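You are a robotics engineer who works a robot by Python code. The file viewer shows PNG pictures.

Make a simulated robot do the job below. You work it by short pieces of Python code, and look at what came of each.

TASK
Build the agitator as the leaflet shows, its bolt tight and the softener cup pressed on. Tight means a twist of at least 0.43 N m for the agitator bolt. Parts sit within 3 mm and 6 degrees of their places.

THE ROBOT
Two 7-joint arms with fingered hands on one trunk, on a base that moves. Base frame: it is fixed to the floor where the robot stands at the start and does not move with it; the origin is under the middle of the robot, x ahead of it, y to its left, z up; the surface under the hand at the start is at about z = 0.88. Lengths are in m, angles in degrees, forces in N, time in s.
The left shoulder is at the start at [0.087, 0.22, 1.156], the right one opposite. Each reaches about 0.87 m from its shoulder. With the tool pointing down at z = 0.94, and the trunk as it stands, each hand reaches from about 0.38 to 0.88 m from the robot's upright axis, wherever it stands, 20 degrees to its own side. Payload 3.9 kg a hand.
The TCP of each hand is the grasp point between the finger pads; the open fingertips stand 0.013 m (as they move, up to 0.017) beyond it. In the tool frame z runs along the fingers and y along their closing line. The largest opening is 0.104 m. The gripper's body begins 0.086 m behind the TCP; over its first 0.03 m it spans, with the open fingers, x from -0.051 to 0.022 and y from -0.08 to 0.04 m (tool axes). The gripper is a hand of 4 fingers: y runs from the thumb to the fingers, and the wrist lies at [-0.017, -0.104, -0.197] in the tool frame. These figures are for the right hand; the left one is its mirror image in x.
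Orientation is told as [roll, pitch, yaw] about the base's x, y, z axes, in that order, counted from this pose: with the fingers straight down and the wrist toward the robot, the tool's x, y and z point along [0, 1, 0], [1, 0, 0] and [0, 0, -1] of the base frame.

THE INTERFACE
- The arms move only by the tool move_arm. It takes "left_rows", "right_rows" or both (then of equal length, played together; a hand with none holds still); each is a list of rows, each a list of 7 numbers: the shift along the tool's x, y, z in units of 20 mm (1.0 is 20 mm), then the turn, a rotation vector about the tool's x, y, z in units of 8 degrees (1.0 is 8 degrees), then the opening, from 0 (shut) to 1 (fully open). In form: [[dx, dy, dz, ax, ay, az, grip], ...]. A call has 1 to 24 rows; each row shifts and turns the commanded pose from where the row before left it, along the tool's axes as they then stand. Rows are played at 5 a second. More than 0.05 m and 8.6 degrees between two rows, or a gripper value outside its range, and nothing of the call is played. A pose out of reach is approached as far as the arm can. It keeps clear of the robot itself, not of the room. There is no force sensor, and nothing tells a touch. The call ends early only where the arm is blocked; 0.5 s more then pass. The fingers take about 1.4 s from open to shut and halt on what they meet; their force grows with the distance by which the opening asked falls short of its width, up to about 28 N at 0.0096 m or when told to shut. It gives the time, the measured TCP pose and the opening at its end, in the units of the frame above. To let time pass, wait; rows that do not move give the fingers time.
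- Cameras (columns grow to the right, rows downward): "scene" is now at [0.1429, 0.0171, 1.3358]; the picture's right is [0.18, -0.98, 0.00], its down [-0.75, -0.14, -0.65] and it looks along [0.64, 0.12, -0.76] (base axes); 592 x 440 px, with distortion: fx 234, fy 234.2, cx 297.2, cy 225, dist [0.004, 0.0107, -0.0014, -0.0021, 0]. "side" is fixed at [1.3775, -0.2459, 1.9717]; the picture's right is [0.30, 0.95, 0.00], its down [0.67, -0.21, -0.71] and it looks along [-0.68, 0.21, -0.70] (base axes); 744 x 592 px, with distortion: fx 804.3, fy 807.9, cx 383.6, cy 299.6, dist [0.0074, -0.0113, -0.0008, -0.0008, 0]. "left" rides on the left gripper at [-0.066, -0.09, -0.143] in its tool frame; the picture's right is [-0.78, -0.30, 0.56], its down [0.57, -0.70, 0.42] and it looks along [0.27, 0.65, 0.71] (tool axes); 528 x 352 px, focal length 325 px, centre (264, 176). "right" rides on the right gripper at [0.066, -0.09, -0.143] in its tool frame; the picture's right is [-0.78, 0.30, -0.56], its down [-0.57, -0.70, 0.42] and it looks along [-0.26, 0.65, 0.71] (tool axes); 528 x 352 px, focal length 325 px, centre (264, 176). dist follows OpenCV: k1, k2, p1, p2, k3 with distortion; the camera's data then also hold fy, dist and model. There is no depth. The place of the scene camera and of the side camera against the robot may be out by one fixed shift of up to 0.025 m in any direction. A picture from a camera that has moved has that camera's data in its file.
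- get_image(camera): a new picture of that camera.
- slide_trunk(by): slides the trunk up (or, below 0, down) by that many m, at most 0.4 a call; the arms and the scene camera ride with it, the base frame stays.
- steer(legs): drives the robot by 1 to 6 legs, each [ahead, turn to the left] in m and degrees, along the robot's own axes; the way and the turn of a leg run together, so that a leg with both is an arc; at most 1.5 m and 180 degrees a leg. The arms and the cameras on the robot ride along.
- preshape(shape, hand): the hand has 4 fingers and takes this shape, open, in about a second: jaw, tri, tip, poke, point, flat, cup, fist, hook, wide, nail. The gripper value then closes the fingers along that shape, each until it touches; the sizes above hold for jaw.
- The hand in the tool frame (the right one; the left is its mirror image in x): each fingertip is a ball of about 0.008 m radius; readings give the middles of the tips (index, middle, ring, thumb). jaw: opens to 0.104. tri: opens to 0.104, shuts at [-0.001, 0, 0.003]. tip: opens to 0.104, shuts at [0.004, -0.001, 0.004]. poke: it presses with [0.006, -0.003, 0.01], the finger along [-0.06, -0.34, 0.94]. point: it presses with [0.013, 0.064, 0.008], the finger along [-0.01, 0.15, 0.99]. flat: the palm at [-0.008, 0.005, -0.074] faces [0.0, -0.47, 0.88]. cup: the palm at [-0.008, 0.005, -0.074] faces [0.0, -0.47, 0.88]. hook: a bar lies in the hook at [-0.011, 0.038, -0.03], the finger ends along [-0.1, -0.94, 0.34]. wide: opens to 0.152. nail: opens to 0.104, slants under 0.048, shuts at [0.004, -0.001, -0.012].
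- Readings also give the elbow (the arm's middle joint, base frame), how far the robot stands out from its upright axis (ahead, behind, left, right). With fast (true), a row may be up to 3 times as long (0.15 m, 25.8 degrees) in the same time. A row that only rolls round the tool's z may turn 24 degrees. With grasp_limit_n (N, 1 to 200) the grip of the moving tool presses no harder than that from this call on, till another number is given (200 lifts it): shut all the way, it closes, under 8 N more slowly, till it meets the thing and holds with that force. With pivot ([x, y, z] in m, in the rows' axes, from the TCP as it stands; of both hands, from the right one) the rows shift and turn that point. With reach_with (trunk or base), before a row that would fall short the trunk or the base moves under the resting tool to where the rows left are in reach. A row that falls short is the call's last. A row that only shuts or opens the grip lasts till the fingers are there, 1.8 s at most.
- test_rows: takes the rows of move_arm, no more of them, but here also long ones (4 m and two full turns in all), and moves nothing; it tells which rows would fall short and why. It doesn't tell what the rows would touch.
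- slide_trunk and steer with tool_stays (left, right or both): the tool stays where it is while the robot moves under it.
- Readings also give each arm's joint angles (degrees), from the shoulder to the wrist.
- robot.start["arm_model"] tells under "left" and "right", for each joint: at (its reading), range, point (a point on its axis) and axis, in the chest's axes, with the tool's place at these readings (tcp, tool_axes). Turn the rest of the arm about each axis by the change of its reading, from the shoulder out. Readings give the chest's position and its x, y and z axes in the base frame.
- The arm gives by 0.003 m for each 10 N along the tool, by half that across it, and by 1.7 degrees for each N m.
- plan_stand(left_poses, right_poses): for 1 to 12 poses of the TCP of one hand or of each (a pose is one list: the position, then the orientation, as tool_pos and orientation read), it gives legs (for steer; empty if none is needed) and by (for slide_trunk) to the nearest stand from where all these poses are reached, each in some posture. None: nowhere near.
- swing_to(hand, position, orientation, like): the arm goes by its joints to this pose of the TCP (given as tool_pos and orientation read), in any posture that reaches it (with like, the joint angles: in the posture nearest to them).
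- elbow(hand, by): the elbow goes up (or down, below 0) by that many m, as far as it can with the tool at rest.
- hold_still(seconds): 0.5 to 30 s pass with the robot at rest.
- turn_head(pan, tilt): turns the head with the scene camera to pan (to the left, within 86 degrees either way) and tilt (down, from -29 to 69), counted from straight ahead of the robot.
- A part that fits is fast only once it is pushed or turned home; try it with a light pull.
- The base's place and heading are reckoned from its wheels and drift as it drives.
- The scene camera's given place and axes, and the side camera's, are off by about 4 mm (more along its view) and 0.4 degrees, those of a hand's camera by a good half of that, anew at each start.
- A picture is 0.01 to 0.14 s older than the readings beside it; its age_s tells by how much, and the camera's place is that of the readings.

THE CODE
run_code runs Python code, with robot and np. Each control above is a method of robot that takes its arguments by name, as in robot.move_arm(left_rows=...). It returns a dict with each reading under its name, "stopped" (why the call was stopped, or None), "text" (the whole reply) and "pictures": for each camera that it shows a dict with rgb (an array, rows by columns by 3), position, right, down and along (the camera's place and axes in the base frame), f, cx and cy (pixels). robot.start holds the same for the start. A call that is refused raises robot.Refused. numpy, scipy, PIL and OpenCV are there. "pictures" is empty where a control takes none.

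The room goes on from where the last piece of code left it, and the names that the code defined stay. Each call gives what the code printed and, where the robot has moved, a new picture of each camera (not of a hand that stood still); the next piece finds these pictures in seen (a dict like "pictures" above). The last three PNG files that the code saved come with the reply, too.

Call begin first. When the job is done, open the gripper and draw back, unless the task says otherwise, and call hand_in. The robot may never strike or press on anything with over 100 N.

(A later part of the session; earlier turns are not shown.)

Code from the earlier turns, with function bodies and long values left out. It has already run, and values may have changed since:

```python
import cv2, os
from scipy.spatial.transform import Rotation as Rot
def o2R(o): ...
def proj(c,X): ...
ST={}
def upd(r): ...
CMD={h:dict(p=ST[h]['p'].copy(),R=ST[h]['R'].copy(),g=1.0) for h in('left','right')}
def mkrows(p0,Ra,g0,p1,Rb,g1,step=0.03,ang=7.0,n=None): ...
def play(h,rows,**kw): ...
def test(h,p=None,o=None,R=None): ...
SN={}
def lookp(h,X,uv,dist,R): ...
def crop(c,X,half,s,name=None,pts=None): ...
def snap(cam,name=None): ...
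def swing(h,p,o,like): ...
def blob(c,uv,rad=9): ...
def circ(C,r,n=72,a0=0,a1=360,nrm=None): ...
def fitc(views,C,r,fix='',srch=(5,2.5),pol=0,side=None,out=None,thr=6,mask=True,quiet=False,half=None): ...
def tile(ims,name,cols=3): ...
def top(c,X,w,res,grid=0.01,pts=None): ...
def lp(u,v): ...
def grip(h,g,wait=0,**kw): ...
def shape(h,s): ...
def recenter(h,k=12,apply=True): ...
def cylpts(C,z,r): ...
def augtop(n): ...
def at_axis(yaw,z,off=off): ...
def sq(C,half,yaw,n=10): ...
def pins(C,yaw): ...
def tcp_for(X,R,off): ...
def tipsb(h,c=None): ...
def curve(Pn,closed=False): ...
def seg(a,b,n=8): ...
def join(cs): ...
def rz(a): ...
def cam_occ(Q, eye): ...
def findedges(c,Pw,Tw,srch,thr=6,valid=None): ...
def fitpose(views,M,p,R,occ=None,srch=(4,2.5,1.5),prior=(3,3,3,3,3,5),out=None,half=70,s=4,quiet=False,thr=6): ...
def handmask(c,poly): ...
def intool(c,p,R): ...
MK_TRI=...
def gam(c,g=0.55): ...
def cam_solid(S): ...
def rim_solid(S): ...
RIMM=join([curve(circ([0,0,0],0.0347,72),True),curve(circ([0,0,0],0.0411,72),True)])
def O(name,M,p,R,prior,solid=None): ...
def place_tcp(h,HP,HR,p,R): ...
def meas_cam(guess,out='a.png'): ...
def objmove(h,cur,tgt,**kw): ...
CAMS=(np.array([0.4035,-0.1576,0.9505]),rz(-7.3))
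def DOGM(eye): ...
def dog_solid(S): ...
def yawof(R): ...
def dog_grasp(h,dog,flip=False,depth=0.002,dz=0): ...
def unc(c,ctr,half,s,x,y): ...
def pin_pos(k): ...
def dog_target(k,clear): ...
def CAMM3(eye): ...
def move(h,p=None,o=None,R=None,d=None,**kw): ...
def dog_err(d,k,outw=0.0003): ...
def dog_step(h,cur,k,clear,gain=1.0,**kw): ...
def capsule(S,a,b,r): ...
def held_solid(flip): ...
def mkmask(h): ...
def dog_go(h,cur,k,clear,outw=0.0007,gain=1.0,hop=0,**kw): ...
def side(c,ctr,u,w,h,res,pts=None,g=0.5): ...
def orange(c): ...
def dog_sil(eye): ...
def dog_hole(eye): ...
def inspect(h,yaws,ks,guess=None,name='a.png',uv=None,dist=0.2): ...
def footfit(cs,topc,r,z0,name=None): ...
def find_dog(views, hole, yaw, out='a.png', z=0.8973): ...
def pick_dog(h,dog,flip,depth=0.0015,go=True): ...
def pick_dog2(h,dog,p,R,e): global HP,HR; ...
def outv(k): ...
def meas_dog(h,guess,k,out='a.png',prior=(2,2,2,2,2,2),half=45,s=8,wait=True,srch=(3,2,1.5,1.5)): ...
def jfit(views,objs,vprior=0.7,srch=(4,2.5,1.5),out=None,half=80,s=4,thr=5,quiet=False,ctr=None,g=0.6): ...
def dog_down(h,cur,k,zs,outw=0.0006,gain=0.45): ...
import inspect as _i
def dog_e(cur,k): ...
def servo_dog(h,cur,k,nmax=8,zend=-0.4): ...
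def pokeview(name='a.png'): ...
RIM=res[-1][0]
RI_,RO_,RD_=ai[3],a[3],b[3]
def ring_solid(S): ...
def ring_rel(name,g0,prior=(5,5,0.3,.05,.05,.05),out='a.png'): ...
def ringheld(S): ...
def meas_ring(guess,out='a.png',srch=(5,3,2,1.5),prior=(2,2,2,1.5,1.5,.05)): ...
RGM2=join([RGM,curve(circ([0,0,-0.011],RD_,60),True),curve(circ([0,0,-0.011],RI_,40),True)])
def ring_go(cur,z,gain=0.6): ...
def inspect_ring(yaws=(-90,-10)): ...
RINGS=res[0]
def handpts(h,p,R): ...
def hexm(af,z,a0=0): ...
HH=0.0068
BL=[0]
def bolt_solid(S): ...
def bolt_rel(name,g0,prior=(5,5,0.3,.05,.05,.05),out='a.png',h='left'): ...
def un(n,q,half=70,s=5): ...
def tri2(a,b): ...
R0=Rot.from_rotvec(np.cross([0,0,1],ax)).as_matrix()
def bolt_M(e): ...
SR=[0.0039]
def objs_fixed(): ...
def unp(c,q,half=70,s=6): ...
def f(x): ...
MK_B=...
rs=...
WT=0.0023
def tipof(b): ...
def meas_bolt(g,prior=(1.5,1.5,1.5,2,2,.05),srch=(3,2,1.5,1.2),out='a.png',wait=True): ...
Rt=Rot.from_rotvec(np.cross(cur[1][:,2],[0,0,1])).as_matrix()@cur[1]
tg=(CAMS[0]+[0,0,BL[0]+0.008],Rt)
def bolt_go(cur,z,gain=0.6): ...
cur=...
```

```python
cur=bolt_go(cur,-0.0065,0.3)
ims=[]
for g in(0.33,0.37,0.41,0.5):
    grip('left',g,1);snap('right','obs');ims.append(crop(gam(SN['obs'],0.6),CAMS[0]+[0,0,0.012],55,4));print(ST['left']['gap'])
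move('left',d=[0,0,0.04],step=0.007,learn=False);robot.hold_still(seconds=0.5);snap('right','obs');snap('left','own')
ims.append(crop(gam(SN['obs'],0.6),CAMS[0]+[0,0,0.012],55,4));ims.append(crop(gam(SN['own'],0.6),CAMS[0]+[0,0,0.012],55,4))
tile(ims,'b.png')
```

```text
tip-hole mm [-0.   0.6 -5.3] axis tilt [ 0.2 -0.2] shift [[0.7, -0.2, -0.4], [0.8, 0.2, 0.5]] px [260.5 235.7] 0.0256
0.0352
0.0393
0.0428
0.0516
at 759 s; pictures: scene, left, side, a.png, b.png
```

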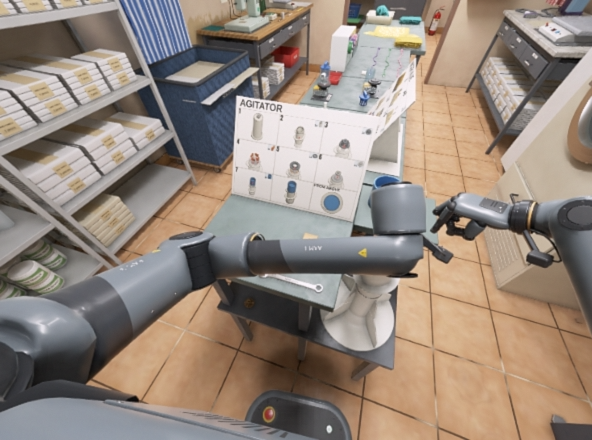

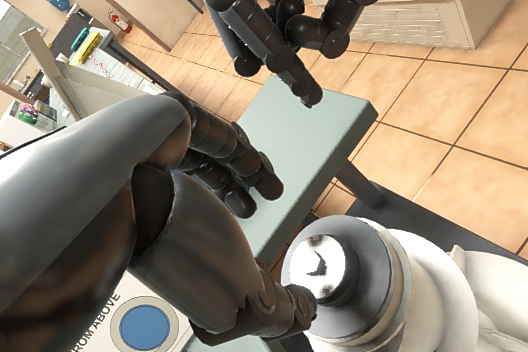

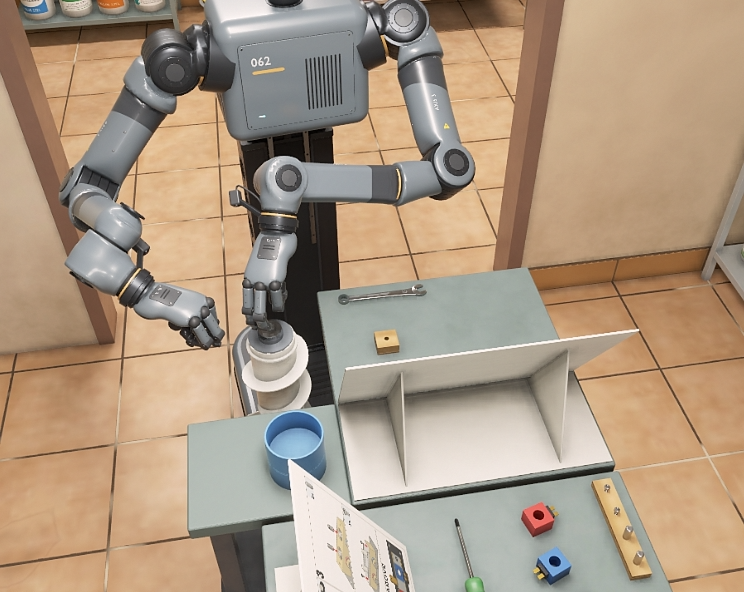

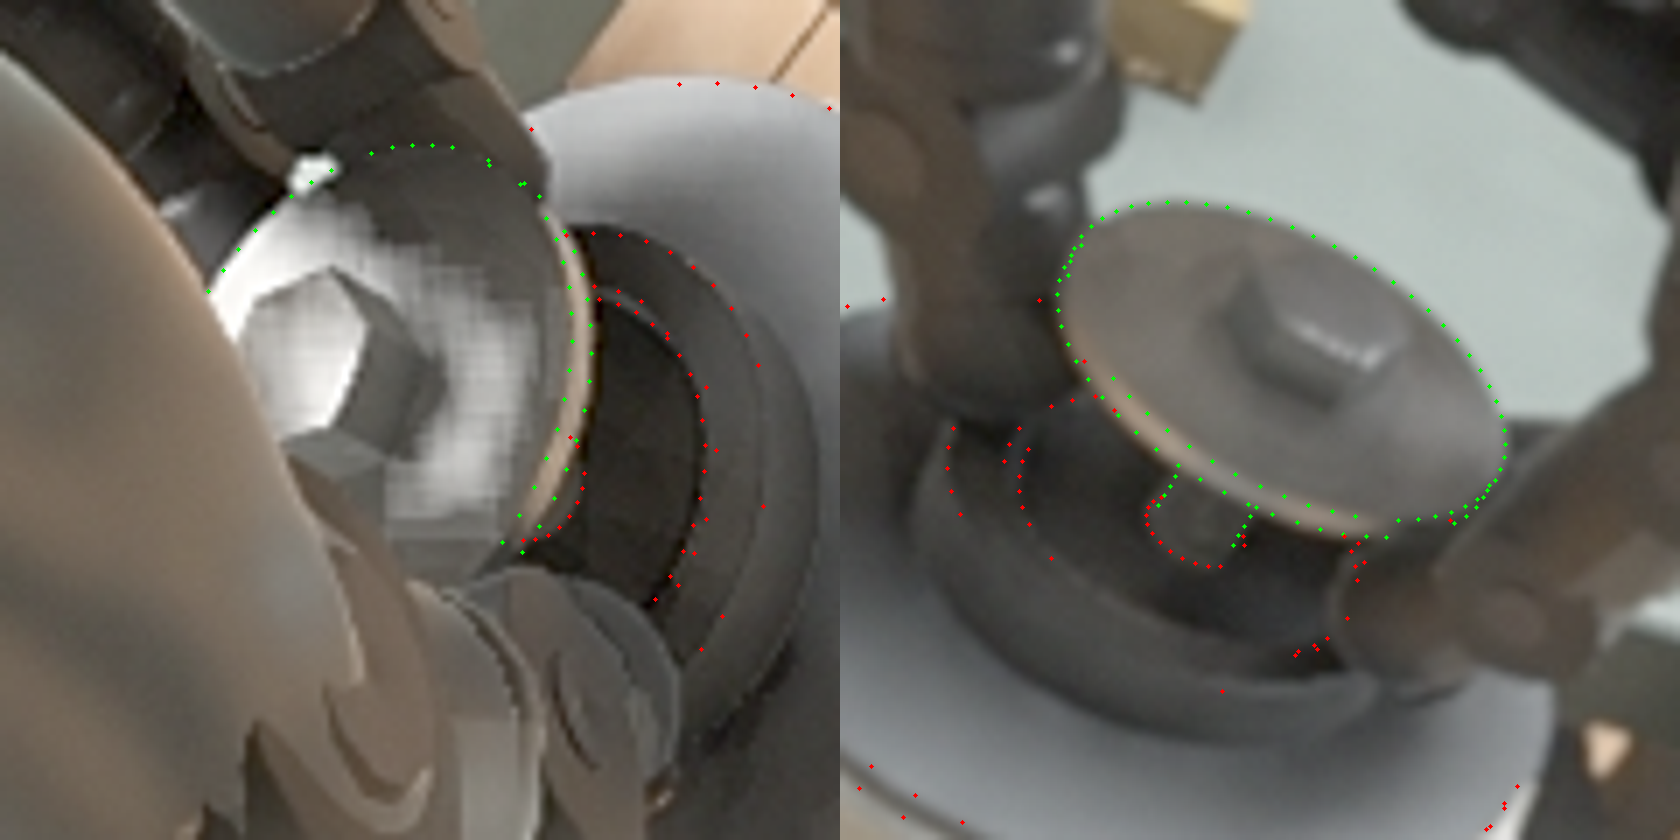

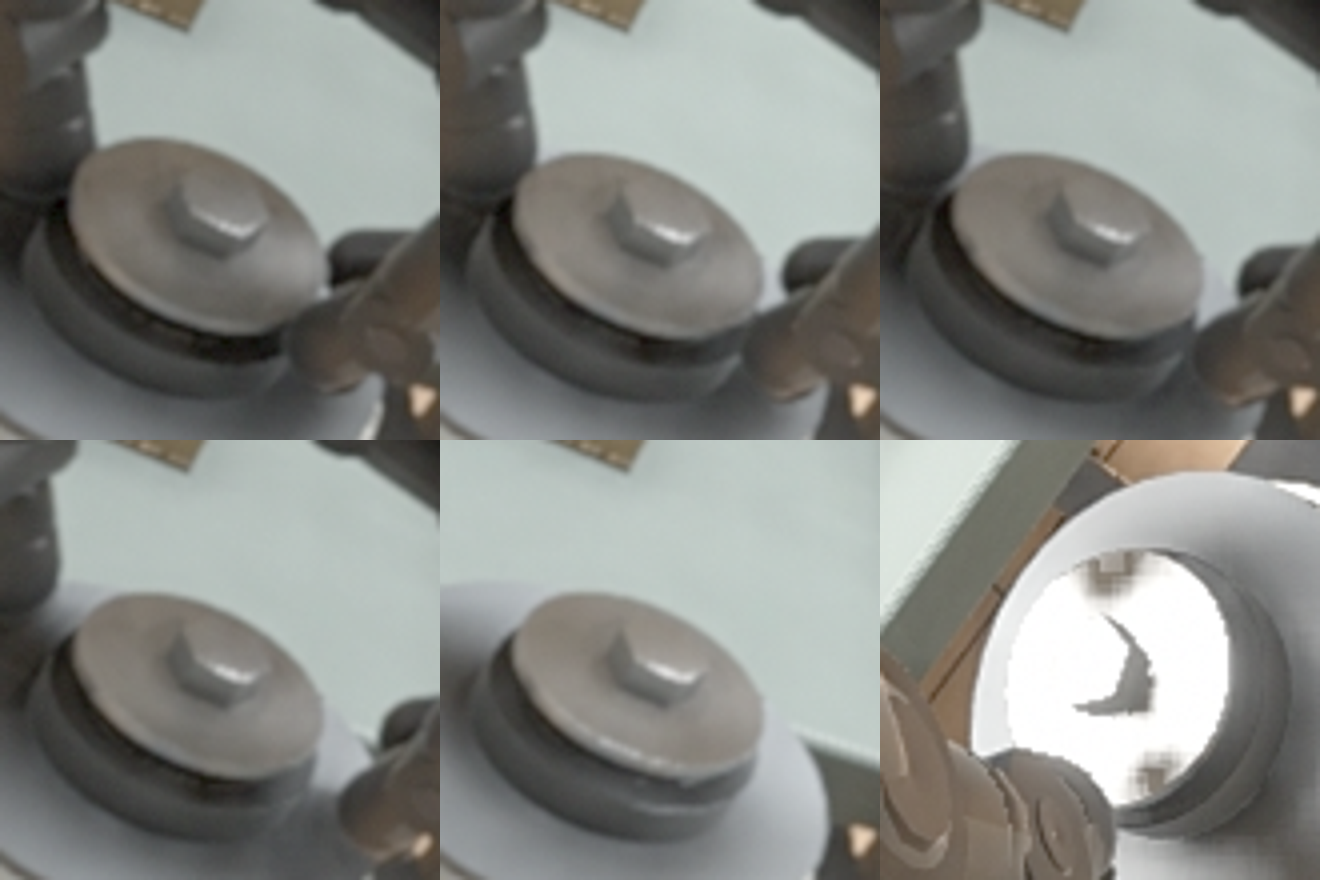

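```python
def hex_M(e):
    r=0.013/np.sqrt(3);P=np.array([[r*np.cos(np.radians(60*i)),r*np.sin(np.radians(60*i)),0] for i in range(7)]);up=np.array([0,0,HH]);parts=[]
    for i in range(6):
        parts.append(seg(P[i]+up,P[i+1]+up,6))
        m=(P[i]+P[i+1])/2
        if (e-m)[:2]@m[:2]>0: parts.append(seg(P[i],P[i+1],6))
    for i in range(6):
        if (e-P[i])[:2]@P[i][:2]>-0.4*np.linalg.norm((e-P[i])[:2])*r: parts.append(seg(P[i],P[i]+up,5))
    return join(parts)
def wash_M(e): return join([curve(circ([0,0,0],0.020,72),True),curve(circ([0,0,-WT],0.020,72),True)])
def hexscore(views,p,R0,angs):
    out=[]
    G=[]
    for c in views:
        g=cv2.GaussianBlur(gam(c,0.6)['rgb'].astype(np.float32).mean(2),(0,0),0.6);G.append((cv2.Sobel(g,cv2.CV_32F,1,0,ksize=3)/8,cv2.Sobel(g,cv2.CV_32F,0,1,ksize=3)/8))
    from scipy.ndimage import map_coordinates as mc
    for a in angs:
        R=R0@rz(a);s=0
        for c,(gx,gy) in zip(views,G):
            M=hex_M(R.T@(np.array(c['position'])-p));U=proj(c,p+M[0]@R.T);T=proj(c,p+(M[0]+1e-4*M[1])@R.T)-U;T/=np.linalg.norm(T,axis=1)[:,None]
            v=np.abs(mc(gx,U[:,::-1].T,order=1)*-T[:,1]+mc(gy,U[:,::-1].T,order=1)*T[:,0]);s+=np.mean(np.sqrt(v))
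        out.append(s)
    return np.array(out)
def bolt_state(names,h0,out='a.png',prior=(0.6,0.6,3,2,2,.05),vprior=0.7):
    rs=jfit(names,[O('bolt',wash_M,CAMS[0]+[0,0,h0],np.eye(3),prior,bolt_solid),O('ring',RGM2,RINGS[0],np.eye(3),[.3,.3,.05,.05,.05,.05],ring_solid)],srch=(4,2.5,1.5,1.2),quiet=True,g=0.6,vprior=vprior)
    p,R=rs[0];cams=jfit.cams;angs=np.arange(0,60,1.0);sc=hexscore(cams,p,R,angs);a=angs[sc.argmax()]
    print('washer top - boss top mm',((p-CAMS[0])*1000).round(1),'tilt',np.degrees(R[:2,2]).round(1),'hex',a,'contrast',(sc.max()/np.median(sc)).round(2))
    if out:
        ims=[]
        for c in cams:
            ct=CAMS[0]+[0,0,0.008];im=crop(gam(c,0.6),ct,50,7).copy();o_=np.round(proj(c,ct)-50);Rr_=R@rz(a)
            for X in np.vstack([p+hex_M(Rr_.T@(np.array(c['position'])-p))[0]@Rr_.T,p+circ([0,0,0],0.02,40)@R.T]):
                u=(proj(c,X)-o_+0.5)*7-0.5;cv2.circle(im,(int(round(u[0])),int(round(u[1]))),1,(0,255,0),-1)
            for X in RINGS[0]+circ([0,0,0],RO_,40):
                u=(proj(c,X)-o_+0.5)*7-0.5;cv2.circle(im,(int(round(u[0])),int(round(u[1]))),1,(255,0,0),-1)
            ims.append(im)
        tile(ims,out)
    return p,R,a
handmask(SN['own'],MK_TRI)
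BS=bolt_state(['own','obs'],0.011)
```

```text
washer top - boss top mm [-0.3  0.8  8.5] tilt [0.  0.6] hex 42.0 contrast 1.08
at 759 s; pictures: a.png
```

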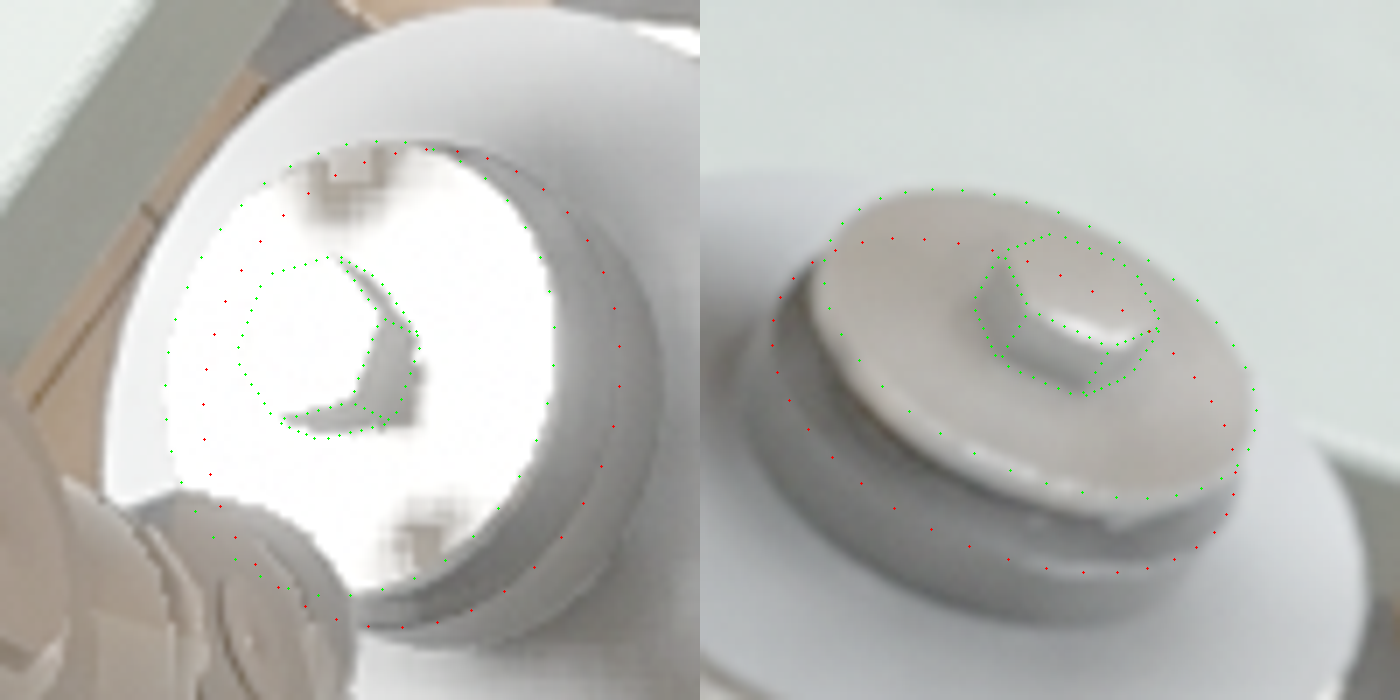

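```python
R=o2R([0,-20,58]);p=lookp('right',CAMS[0]+[0,0,0.008],(128,130),0.29,R);print(p)
move('right',p,R=R,step=0.015)
AX=CAMS[0].copy()
def Rt_(yaw): return o2R([0,0,yaw])@Rot.from_euler('x',1.0,degrees=True).as_matrix().T
move('left',tcp_for(AX+[0,0,0.045],Rt_(-30),[0,0,0]),R=Rt_(-30),g=0.16)
move('left',R=Rt_(20));upd(robot.hold_still(seconds=0.5))
print(ST['left']['q'],ST['left']['tips'],ST['left']['gap'])
print(test('left',CMD['left']['p'],R=Rt_(-125))[:200])
snap('right','obs');handmask(snap('left','own'),MK_TRI)
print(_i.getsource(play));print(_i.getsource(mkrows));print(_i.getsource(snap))
```

```text
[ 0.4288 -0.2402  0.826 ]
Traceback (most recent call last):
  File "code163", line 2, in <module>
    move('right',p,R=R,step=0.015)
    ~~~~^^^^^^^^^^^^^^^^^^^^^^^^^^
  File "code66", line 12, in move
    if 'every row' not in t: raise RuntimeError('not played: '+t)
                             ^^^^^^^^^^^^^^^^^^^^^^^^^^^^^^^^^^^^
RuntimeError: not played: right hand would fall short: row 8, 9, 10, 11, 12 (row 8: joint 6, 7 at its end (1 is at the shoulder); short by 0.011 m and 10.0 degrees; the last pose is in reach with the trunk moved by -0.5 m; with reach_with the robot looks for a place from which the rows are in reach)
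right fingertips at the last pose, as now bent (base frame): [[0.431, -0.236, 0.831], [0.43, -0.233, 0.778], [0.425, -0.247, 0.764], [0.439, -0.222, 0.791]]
at 759 s; pictures: scene, side
```

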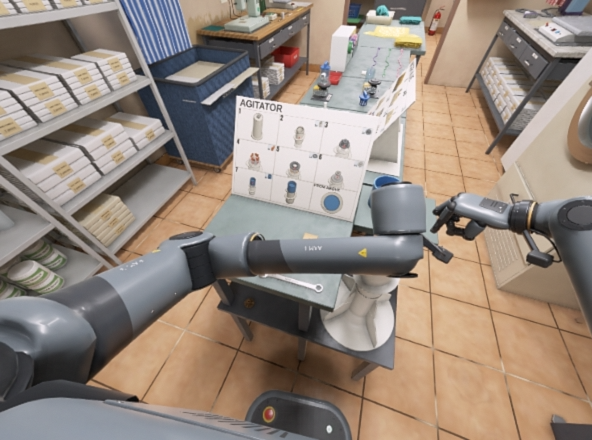

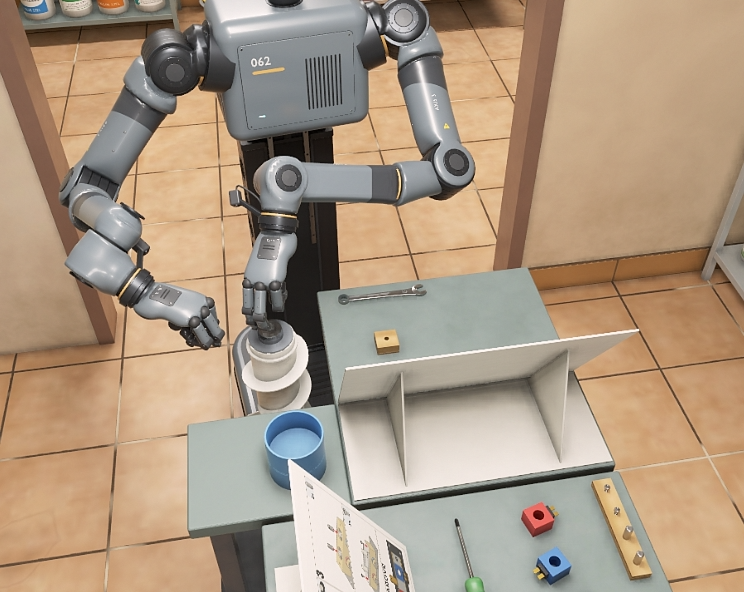

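```python
print(R0)
import types,dis
used={}
def names(co):
    s=set(i.argval for i in dis.get_instructions(co) if i.opname=='LOAD_GLOBAL')
    for k in co.co_consts:
        if isinstance(k,types.CodeType): s|=names(k)
    return s
G_=o2R.__globals__
for n_,fn in list(G_.items()):
    if isinstance(fn,types.FunctionType) and fn.__globals__ is G_:
        for nm in names(fn.__code__):
            if nm in G_ and not callable(G_[nm]) and not isinstance(G_[nm],types.ModuleType): used.setdefault(nm,[]).append(n_)
print({k:v[:5] for k,v in used.items()})
```

```text
[[ 0.9993 -0.0021 -0.0375]
 [-0.0021  0.9937 -0.112 ]
 [ 0.0375  0.112   0.993 ]]
{'R0': ['o2R', 'R2o'], 'ST': ['upd', 'sync', 'show', 'fk', 'swing'], 'CMD': ['sync', 'test', 'move', 'snap', 'swing'], 'robot': ['play', 'test', 'snap', 'look', 'swing'], 'CAMT': ['handcam', 'snap', 'lookp', 'bundle', 'look'], 'CAMT0': ['snap', 'givenR', 'bundle'], 'SN': ['snap', 'sheet', 'planetracks', 'bundle', 'fitc'], 'AM': ['fk', 'ik'], 'HM': ['planetracks', 'edgepts'], 'ERR': ['swing', 'recenter', '_move'], 'luy': ['lp'], 'LC2': ['lp'], 'lux': ['lp'], 'cams0': ['f'], 'WT': ['f', 'bolt_M', 'bolt_solid', 'wash_M'], 'P_top': ['f'], 'P_sh': ['f'], 'P_bot': ['f'], 'BAR': ['at_axis', 'inspect', 'inspect_ring'], 'HS': ['cam_occ', 'cam_solid'], 'ZD': ['cam_occ', 'cam_solid'], 'ZH': ['cam_occ', 'cam_solid', 'pin_pos', 'CAMM3'], 'MK_TRI': ['meas_cam', 'ring_rel', 'meas_ring', 'bolt_rel'], 'RIM': ['meas_cam', 'meas_dog', 'inspect', 'pokeview', 'meas_ring'], 'RIMM': ['meas_cam', 'meas_dog', 'inspect', 'pokeview', 'meas_ring'], 'CAMM': ['meas_cam'], 'DH': ['DOGM', 'dog_solid', 'dog_target', 'meas_dog', 'dog_err'], 'PIN': ['dog_grasp'], 'CAMS': ['pin_pos', 'dog_target', 'meas_dog', 'dog_err', 'inspect'], 'CAMM2': ['CAMM3'], 'PV': ['_move'],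 'HR': ['meas_dog', 'meas_ring'], 'FLIP': ['meas_dog', 'pick_dog', 'pick_dog2'], 'MK_TIP': ['mkmask'], 'DOGTOP': ['inspect', 'find_dog', 'pokeview'], 'HP': ['pick_dog2'], 'D0R': ['pokeview'], 'pt': ['pokeview'], 'D0p': ['pokeview'], 'ball': ['pokeview'], 'RI_': ['ring_solid'], 'RO_': ['ring_solid', 'bolt_state'], 'RD_': ['ring_solid'], 'RGM': ['ring_rel'], 'RGM2': ['meas_ring', 'inspect_ring', 'objs_fixed', 'bolt_state'], 'RH': ['meas_ring', 'ring_go'], 'BL': ['bolt_M', 'bolt_solid', 'tipof'], 'SR': ['bolt_M'], 'HH': ['bolt_solid', 'hex_M'], 'ct': ['un', 'unp'], 'RINGS': ['objs_fixed', 'bolt_state'], 'MK_B': ['meas_bolt']}
at 759 s; pictures: none, as the robot has not moved
```

```python
R0=np.array([[0,1,0],[1,0,0],[0,0,-1.0]]);_R00=R0.copy()
def o2R(o): return Rot.from_euler('xyz',o,degrees=True).as_matrix()@_R00
def R2o(R): return Rot.from_matrix(R@_R00.T).as_euler('xyz',degrees=True)
print(R2o(ST['right']['R']),R2o(ST['left']['R']))
R=o2R([0,-20,58]);p=lookp('right',CAMS[0]+[0,0,0.008],(128,130),0.29,R);print(p)
move('right',p,R=R,step=0.015)
AX=CAMS[0].copy()
def Rt_(yaw): return o2R([0,0,yaw])@Rot.from_euler('x',1.0,degrees=True).as_matrix().T
move('left',AX+[0,0,0.045],R=Rt_(-30),g=0.16)
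move('left',R=Rt_(20));upd(robot.hold_still(seconds=0.5))
print(ST['left']['q'],ST['left']['tips'],ST['left']['gap'])
print(test('left',CMD['left']['p'],R=Rt_(-125))[:200])
snap('right','obs');handmask(snap('left','own'),MK_TRI)
```

```text
[157.7132  -6.1881 147.1911] [172.4427 -10.1757  60.6774]
[ 0.4353 -0.2997  1.0202]
[71.1, 7.1, -74.9, 92.2, 33.9, -106.8, 110.8] [[-0.0085  0.016   0.004 ]
 [ 0.011   0.0165  0.0042]
 [ 0.0302 -0.007  -0.0545]
 [-0.0006 -0.0171  0.0028]] 0.0172
every row is in reach
left fingertips at the last pose, as now bent (base frame): [[0.387, -0.166, 0.992], [0.402, -0.178, 0.992], [0.432, -0.168, 1.049], [0.412, -0.144, 0.992]]
at 764 s; pictures: scene, right, left, side
```

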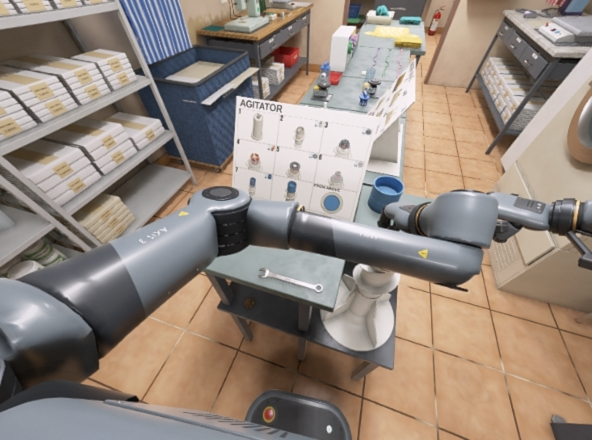

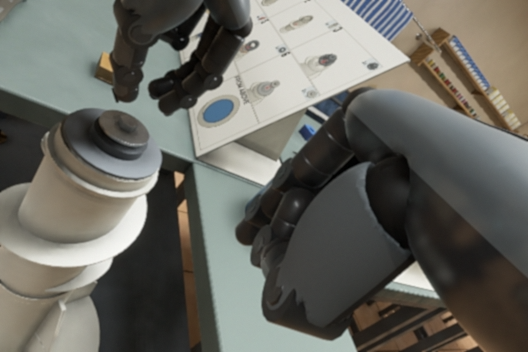

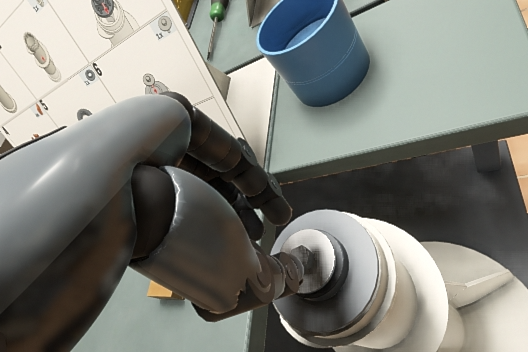

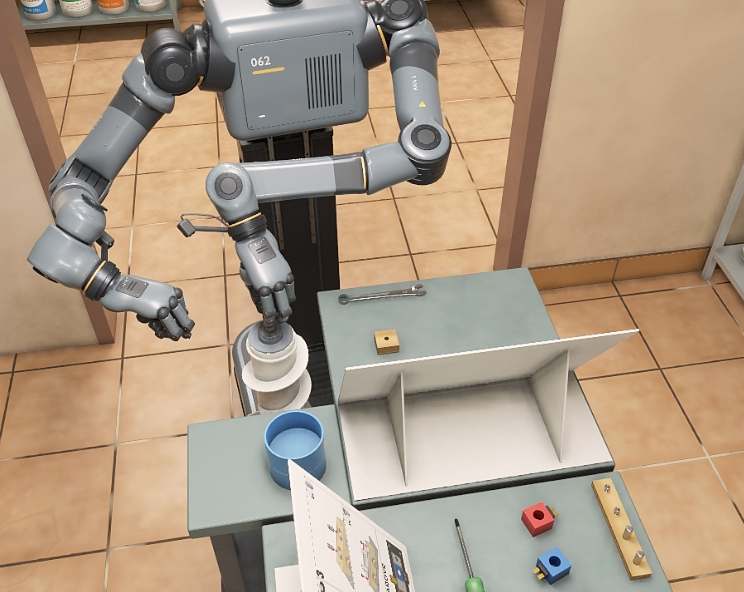

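```python
offt=np.array([0.0007,0.0009,0.0])
grip('left',0.125,1)
MK_T2=[[0,145],[160,85],[200,95],[255,140],[296,210],[288,228],[268,232],[262,244],[285,250],[306,262],[304,292],[200,330],[200,352],[0,352]]
def hand_err(h='left'):
    upd(robot.hold_still(seconds=0.5));c=handmask(snap(h,'own'),MK_T2)
    jfit(['own'],[O('bolt',wash_M,BS[0],np.eye(3),[.3,.3,.3,.05,.05,.05],bolt_solid),O('ring',RGM2,RINGS[0],np.eye(3),[.1,.1,.05,.05,.05,.05],ring_solid),O('rim',RIMM,RIM,np.eye(3),[.3,.3,.05,.05,.05,.05],rim_solid)],srch=(5,3,2,1.5),quiet=True,g=0.6,vprior=1.0,out='a.png',ctr=AX,half=90,s=4)
    return c['ep']+jfit.shift[0]+c['mR']@offt
Z=0.979;errs=[]
for y in(20,-15,-50,-85,-120):
    R=Rt_(y);move('left',tcp_for([AX[0],AX[1],Z],R,offt),R=R,learn=False,step=0.006)
    e=(hand_err()-[AX[0],AX[1],Z])*1000;errs.append(e);print(y,e.round(1),((ST['left']['p']-CMD['left']['p'])*1000).round(1),ST['left']['q'])
print(ST['left']['tips'][[0,1,3]])
```

```text
20 [ 0.1 -0.  -3.3] [-1. -0. -1.] [74.5, 8.4, -79.9, 91.9, 38.3, -102.9, 115.0]
-15 [-0.7  0.6 -2.8] [-1.1 -1.2 -1.2] [76.0, 22.5, -83.8, 104.8, 36.7, -78.7, 90.0]
-50 [ 0.6  0.1 -2.3] [ 0.   0.5 -0.5] [77.0, 31.3, -84.4, 106.3, 47.5, -52.4, 54.5]
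-85 [-1.1 -1.  -2.2] [-0.8 -1.4 -0.5] [82.6, 31.7, -83.6, 97.7, 88.5, -40.6, -4.0]
-120 [-0.7 -1.  -1.2] [ 0.3 -0.8 -0.6] [78.9, 20.1, -70.5, 75.8, 111.5, -66.0, -57.6]
[[-0.008   0.0144  0.0037]
 [ 0.0113  0.0142  0.0036]
 [ 0.0004 -0.0155  0.0025]]
at 774 s; pictures: scene, left, side, a.png
```

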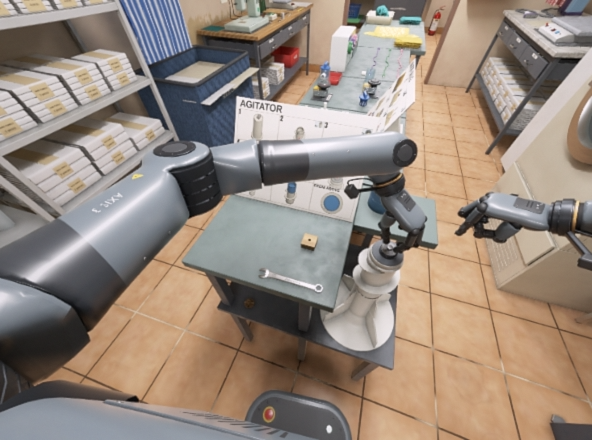

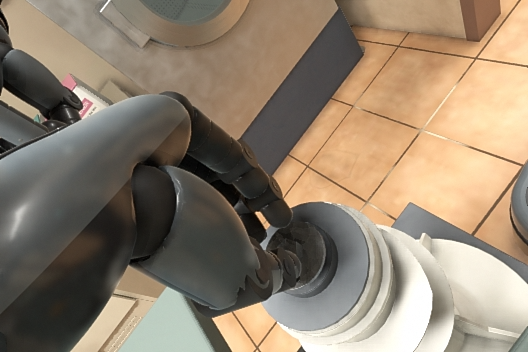

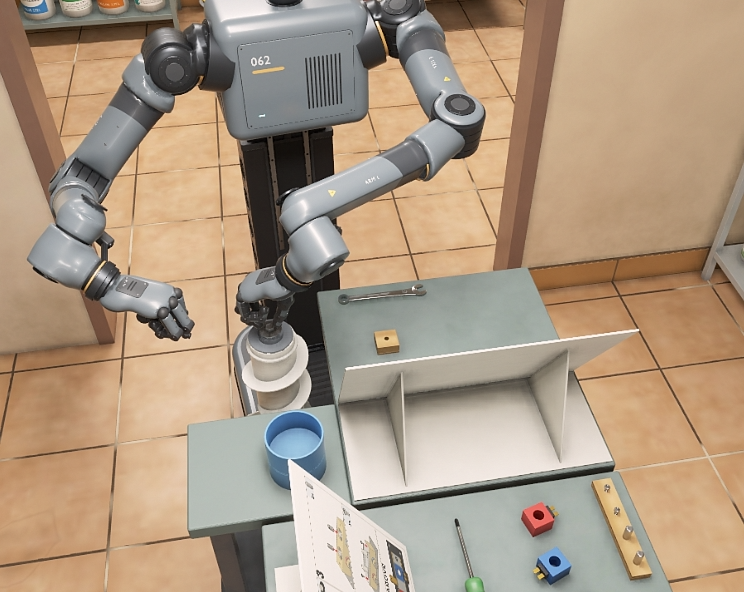

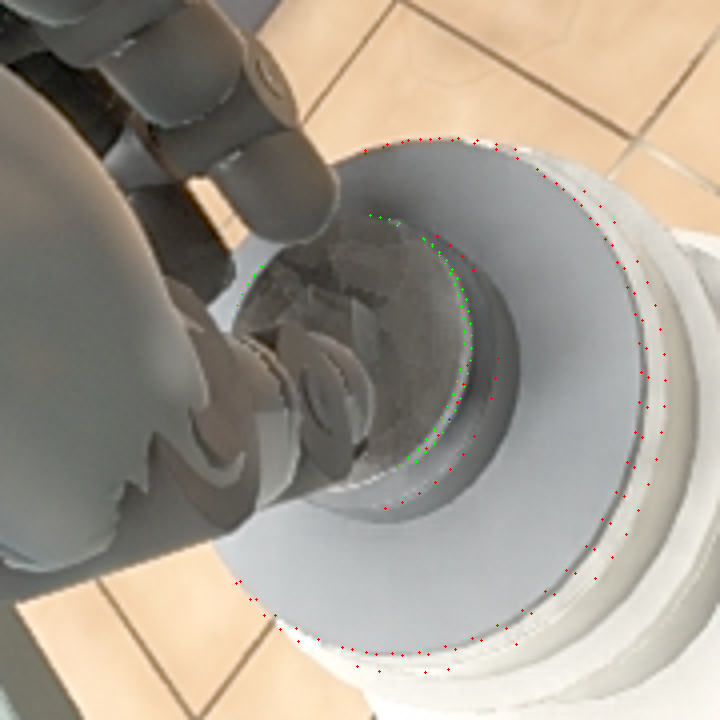

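```python
AXc=AX+[0.0004,0.0003,0]
def at(y,z,**kw):
    R=Rt_(y);return move('left',tcp_for([AXc[0],AXc[1],z],R,offt),R=R,learn=False,**kw)
at(-50,0.979);at(15,0.979)
ims=[]
for z in(0.972,0.970,0.9685,0.967):
    at(15,z,step=0.002);upd(robot.hold_still(seconds=0.5));print(z,((ST['left']['p']-CMD['left']['p'])*1000).round(1),ST['left']['tips'][[0,1,3]].round(4).tolist())
    snap('right','obs');ims.append(crop(gam(SN['obs'],0.6),AX+[0,0,0.012],40,5))
tile(ims,'b.png',cols=4)
```

```text
0.972 [-1.4  0.2  0.9] [[-0.008, 0.0144, 0.0037], [0.0113, 0.0142, 0.0036], [0.0004, -0.0155, 0.0025]]
0.97 [-1.3  0.6 -0.1] [[-0.008, 0.0144, 0.0037], [0.0113, 0.0142, 0.0036], [0.0004, -0.0155, 0.0025]]
0.9685 [ 0.1 -0.7  0.4] [[-0.008, 0.0144, 0.0037], [0.0113, 0.0142, 0.0036], [-0.0004, -0.0161, 0.0029]]
0.967 [ 0.3 -1.   1.6] [[-0.008, 0.0144, 0.0037], [0.0113, 0.0142, 0.0036], [-0.0004, -0.0161, 0.0029]]
at 784 s; pictures: scene, left, side, b.png
```

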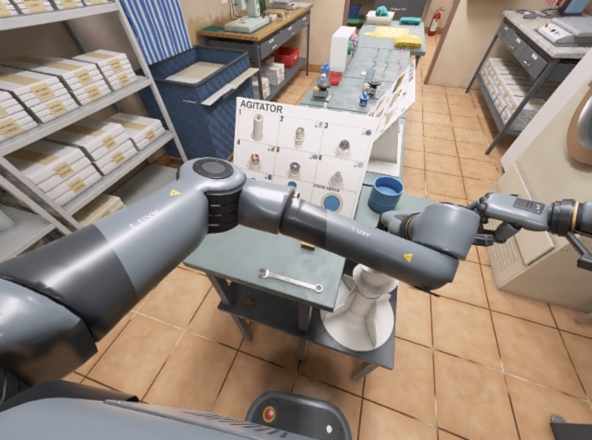

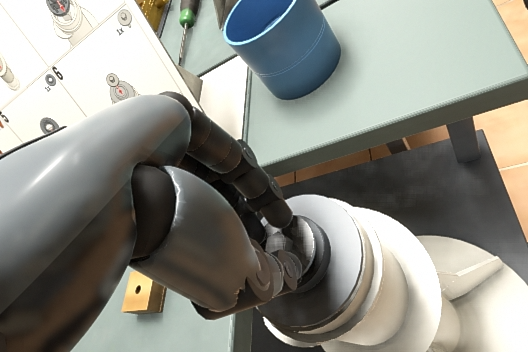

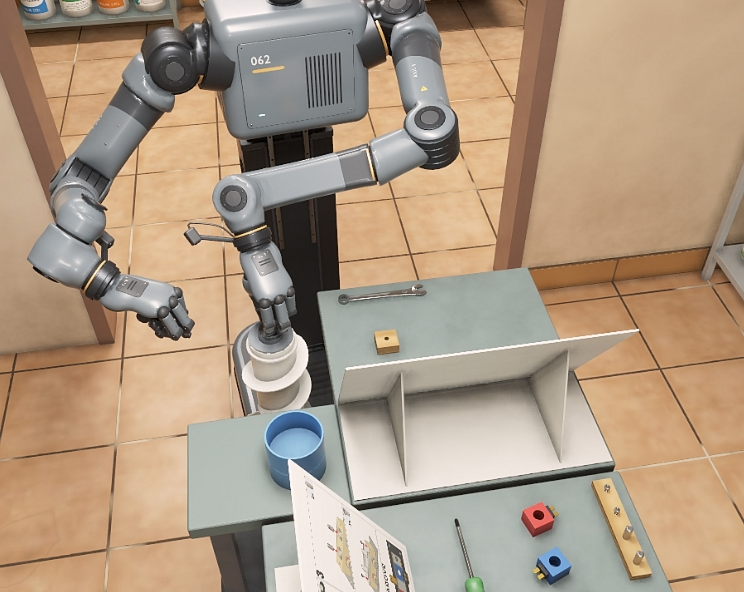

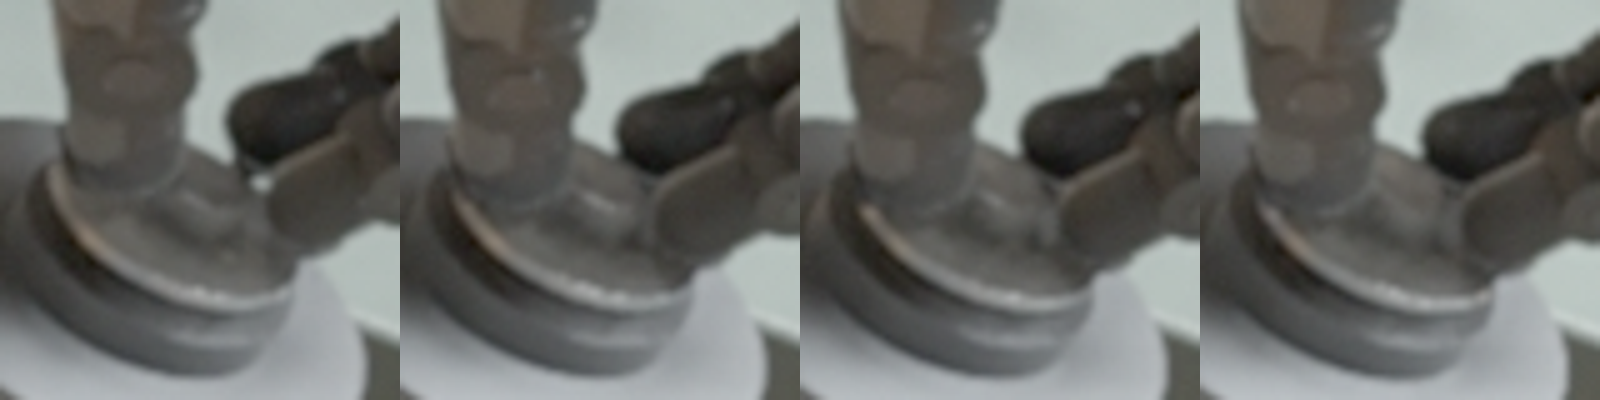

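```python
ims=[]
for y,z in((-30,0.9668),(-75,0.9666),(-120,0.9664)):
    at(y,z,ang=5);print(y,((ST['left']['p']-CMD['left']['p'])*1000).round(1),(R2o(ST['left']['R'])-R2o(CMD['left']['R'])).round(1))
    snap('right','obs');ims.append(crop(gam(SN['obs'],0.6),AX+[0,0,0.012],40,5))
at(-120,0.973,step=0.002);at(-120,0.985,step=0.006);at(-50,0.995)
upd(robot.hold_still(seconds=0.5));snap('right','obs');handmask(snap('left','own'),MK_T2)
ims.append(crop(gam(SN['obs'],0.6),AX+[0,0,0.012],40,5));tile(ims,'b.png',cols=4)
BS1=bolt_state(['own','obs'],0.008)
```

```text
left p [ 0.4012 -0.1592  0.9707] o [ -0.2  -1.1 -29.9] gap 0.0123 q [79.7, 27.4, -89.1, 105.9, 39.4, -63.0, 80.4] elb [0.2763, 0.2515, 1.2233] t 786.0
   err mm [-1.6 -1.7  3.9] deg [-0.2  0.   0.1]
-30 [-1.6 -1.7  3.9] [-0.2 -0.1  0.1]
-75 [1.5 0.4 2.5] [-0.1 -0.4 -0.1]
-120 [0.6 2.3 2.3] [ 0.1 -0.3  0.1]
washer top - boss top mm [-0.3  0.8  8.4] tilt [0.6 0.5] hex 8.0 contrast 1.08
at 796 s; pictures: scene, left, side, b.png, a.png
```

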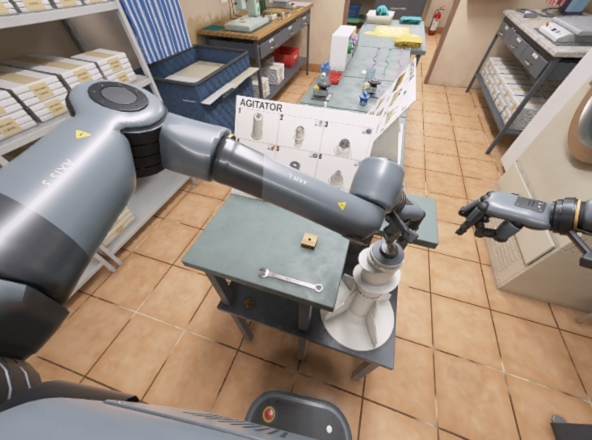

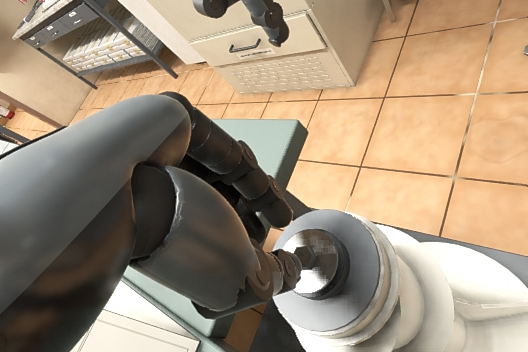

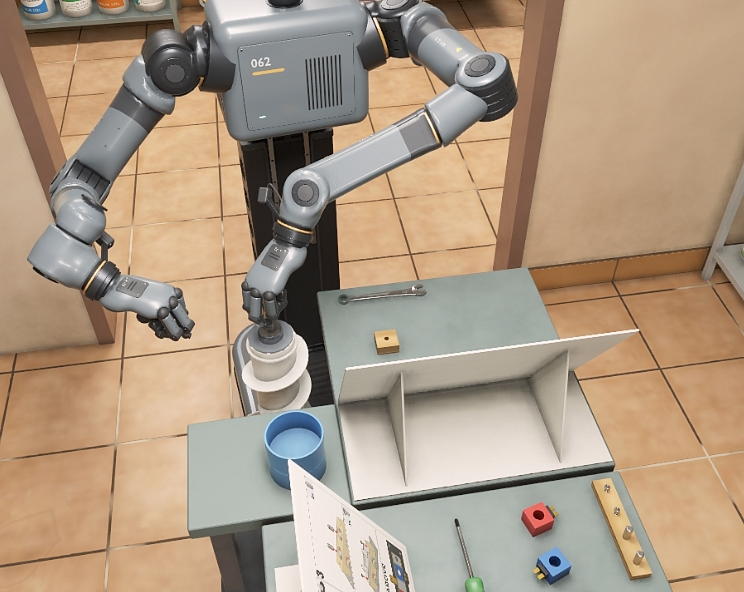

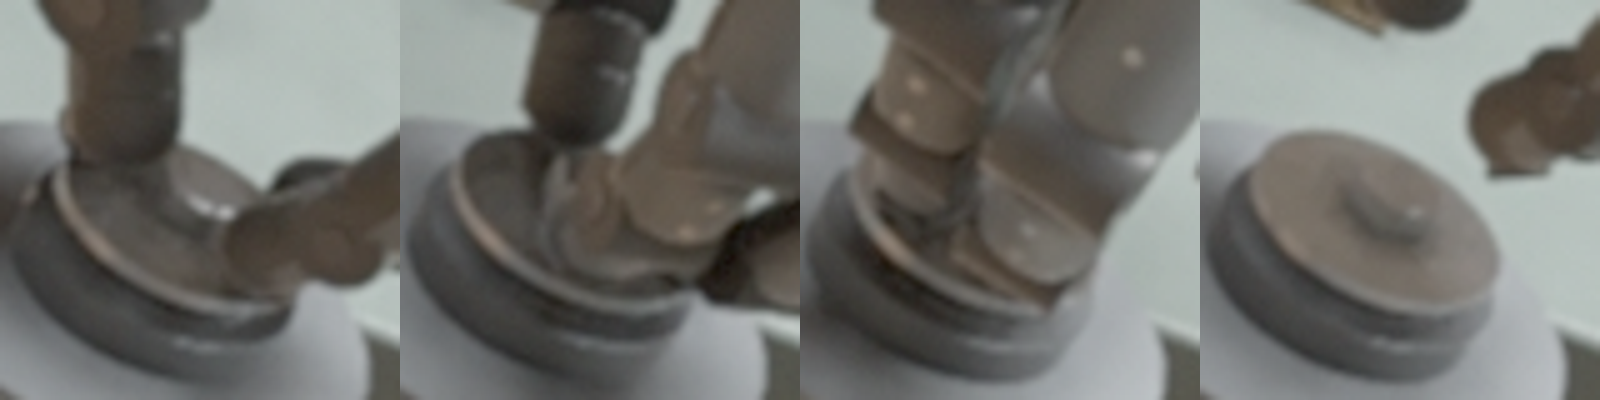

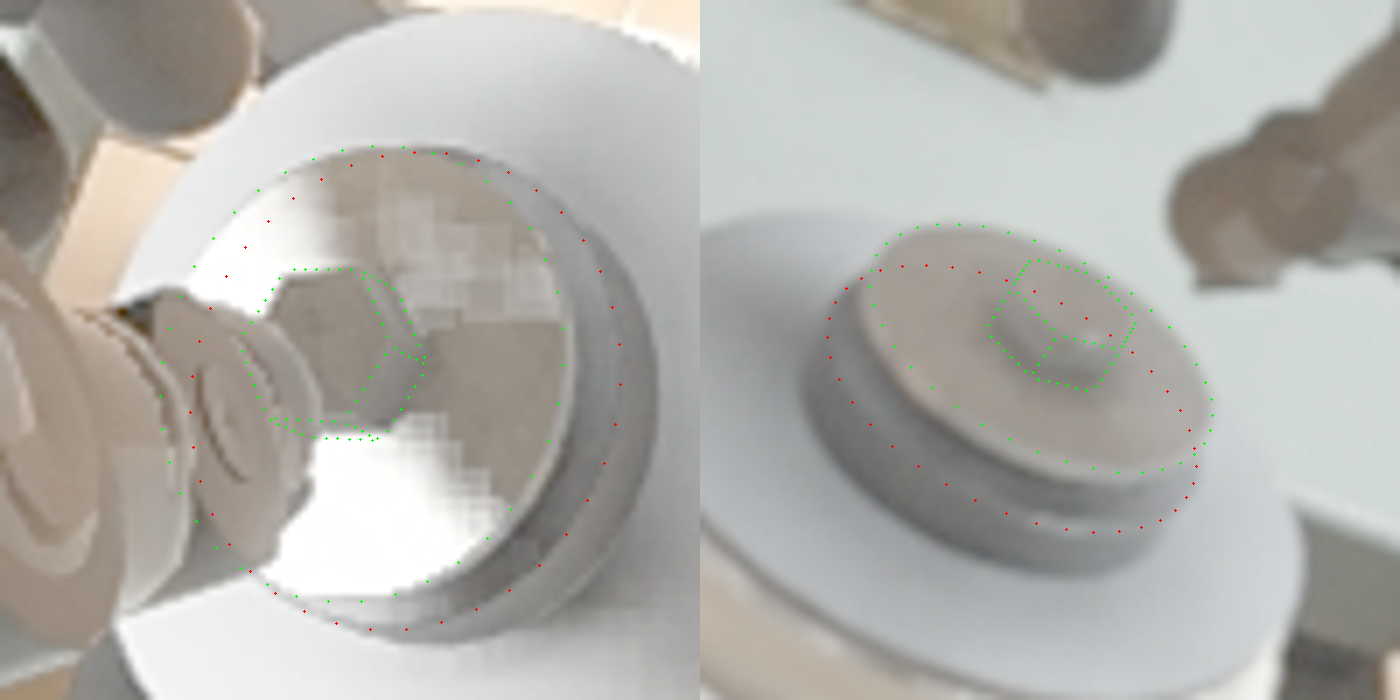

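```python
SN['ref0']=SN['obs']
print(ST['left']['q'],ST['left'].get('elbow'))
r=upd(robot.elbow(hand='left',by=-0.12));print(ST['left']['q'],r['text'][:300])
move('left',p=[AX[0],AX[1],1.005],o=[0,0,-25])
shape('left','nail')
ims=[]
for g in(0.3,0.22,0.12):
    grip('left',g,3);upd(robot.hold_still(seconds=0.5));print(g,ST['left']['gap'],ST['left']['tips'][[0,3]].round(4).tolist());snap('right','obs');snap('left','own')
    ims.append(crop(gam(SN['obs'],0.6),ST['left']['p']+[0,0,0.005],40,6));SN['nail%d'%(g*100)]=SN['obs'];SN['nailo%d'%(g*100)]=SN['own']
for g in(0.3,0.22,0.12): ims.append(crop(gam(SN['nailo%d'%(g*100)],0.6),(265,235),60,4))
tile(ims,'b.png')
```

```text
[90.1, 34.1, -94.2, 108.1, 52.7, -44.0, 62.0] [0.2734, 0.2687, 1.2795]
[67.6, 28.8, -73.0, 106.9, 45.7, -61.4, 46.0] time_s: 796.9
left_tool_pos: [0.4037, -0.1559, 0.9945]
left_orientation: [-0.2, -1.1, -50.1]
left_finger_gap: 0.0125
left_shape: tri
left_fingertips: [[-0.0074, 0.0134, 0.0043], [0.0105, 0.0146, 0.004], [0.0301, -0.007, -0.0541], [0.0005, -0.0151, 0.0032]]
left_joint angles: [67.6, 28.8, -73.0, 106.
0.3 0.031 [[-0.0085, 0.0224, -0.0121], [-0.0001, -0.0249, -0.0126]]
0.22 0.0237 [[-0.0091, 0.0181, -0.0119], [-0.0015, -0.0207, -0.0133]]
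0.12 0.0132 [[-0.0088, 0.013, -0.0127], [-0.0012, -0.0154, -0.0131]]
at 806 s; pictures: scene, left, side, b.png
```

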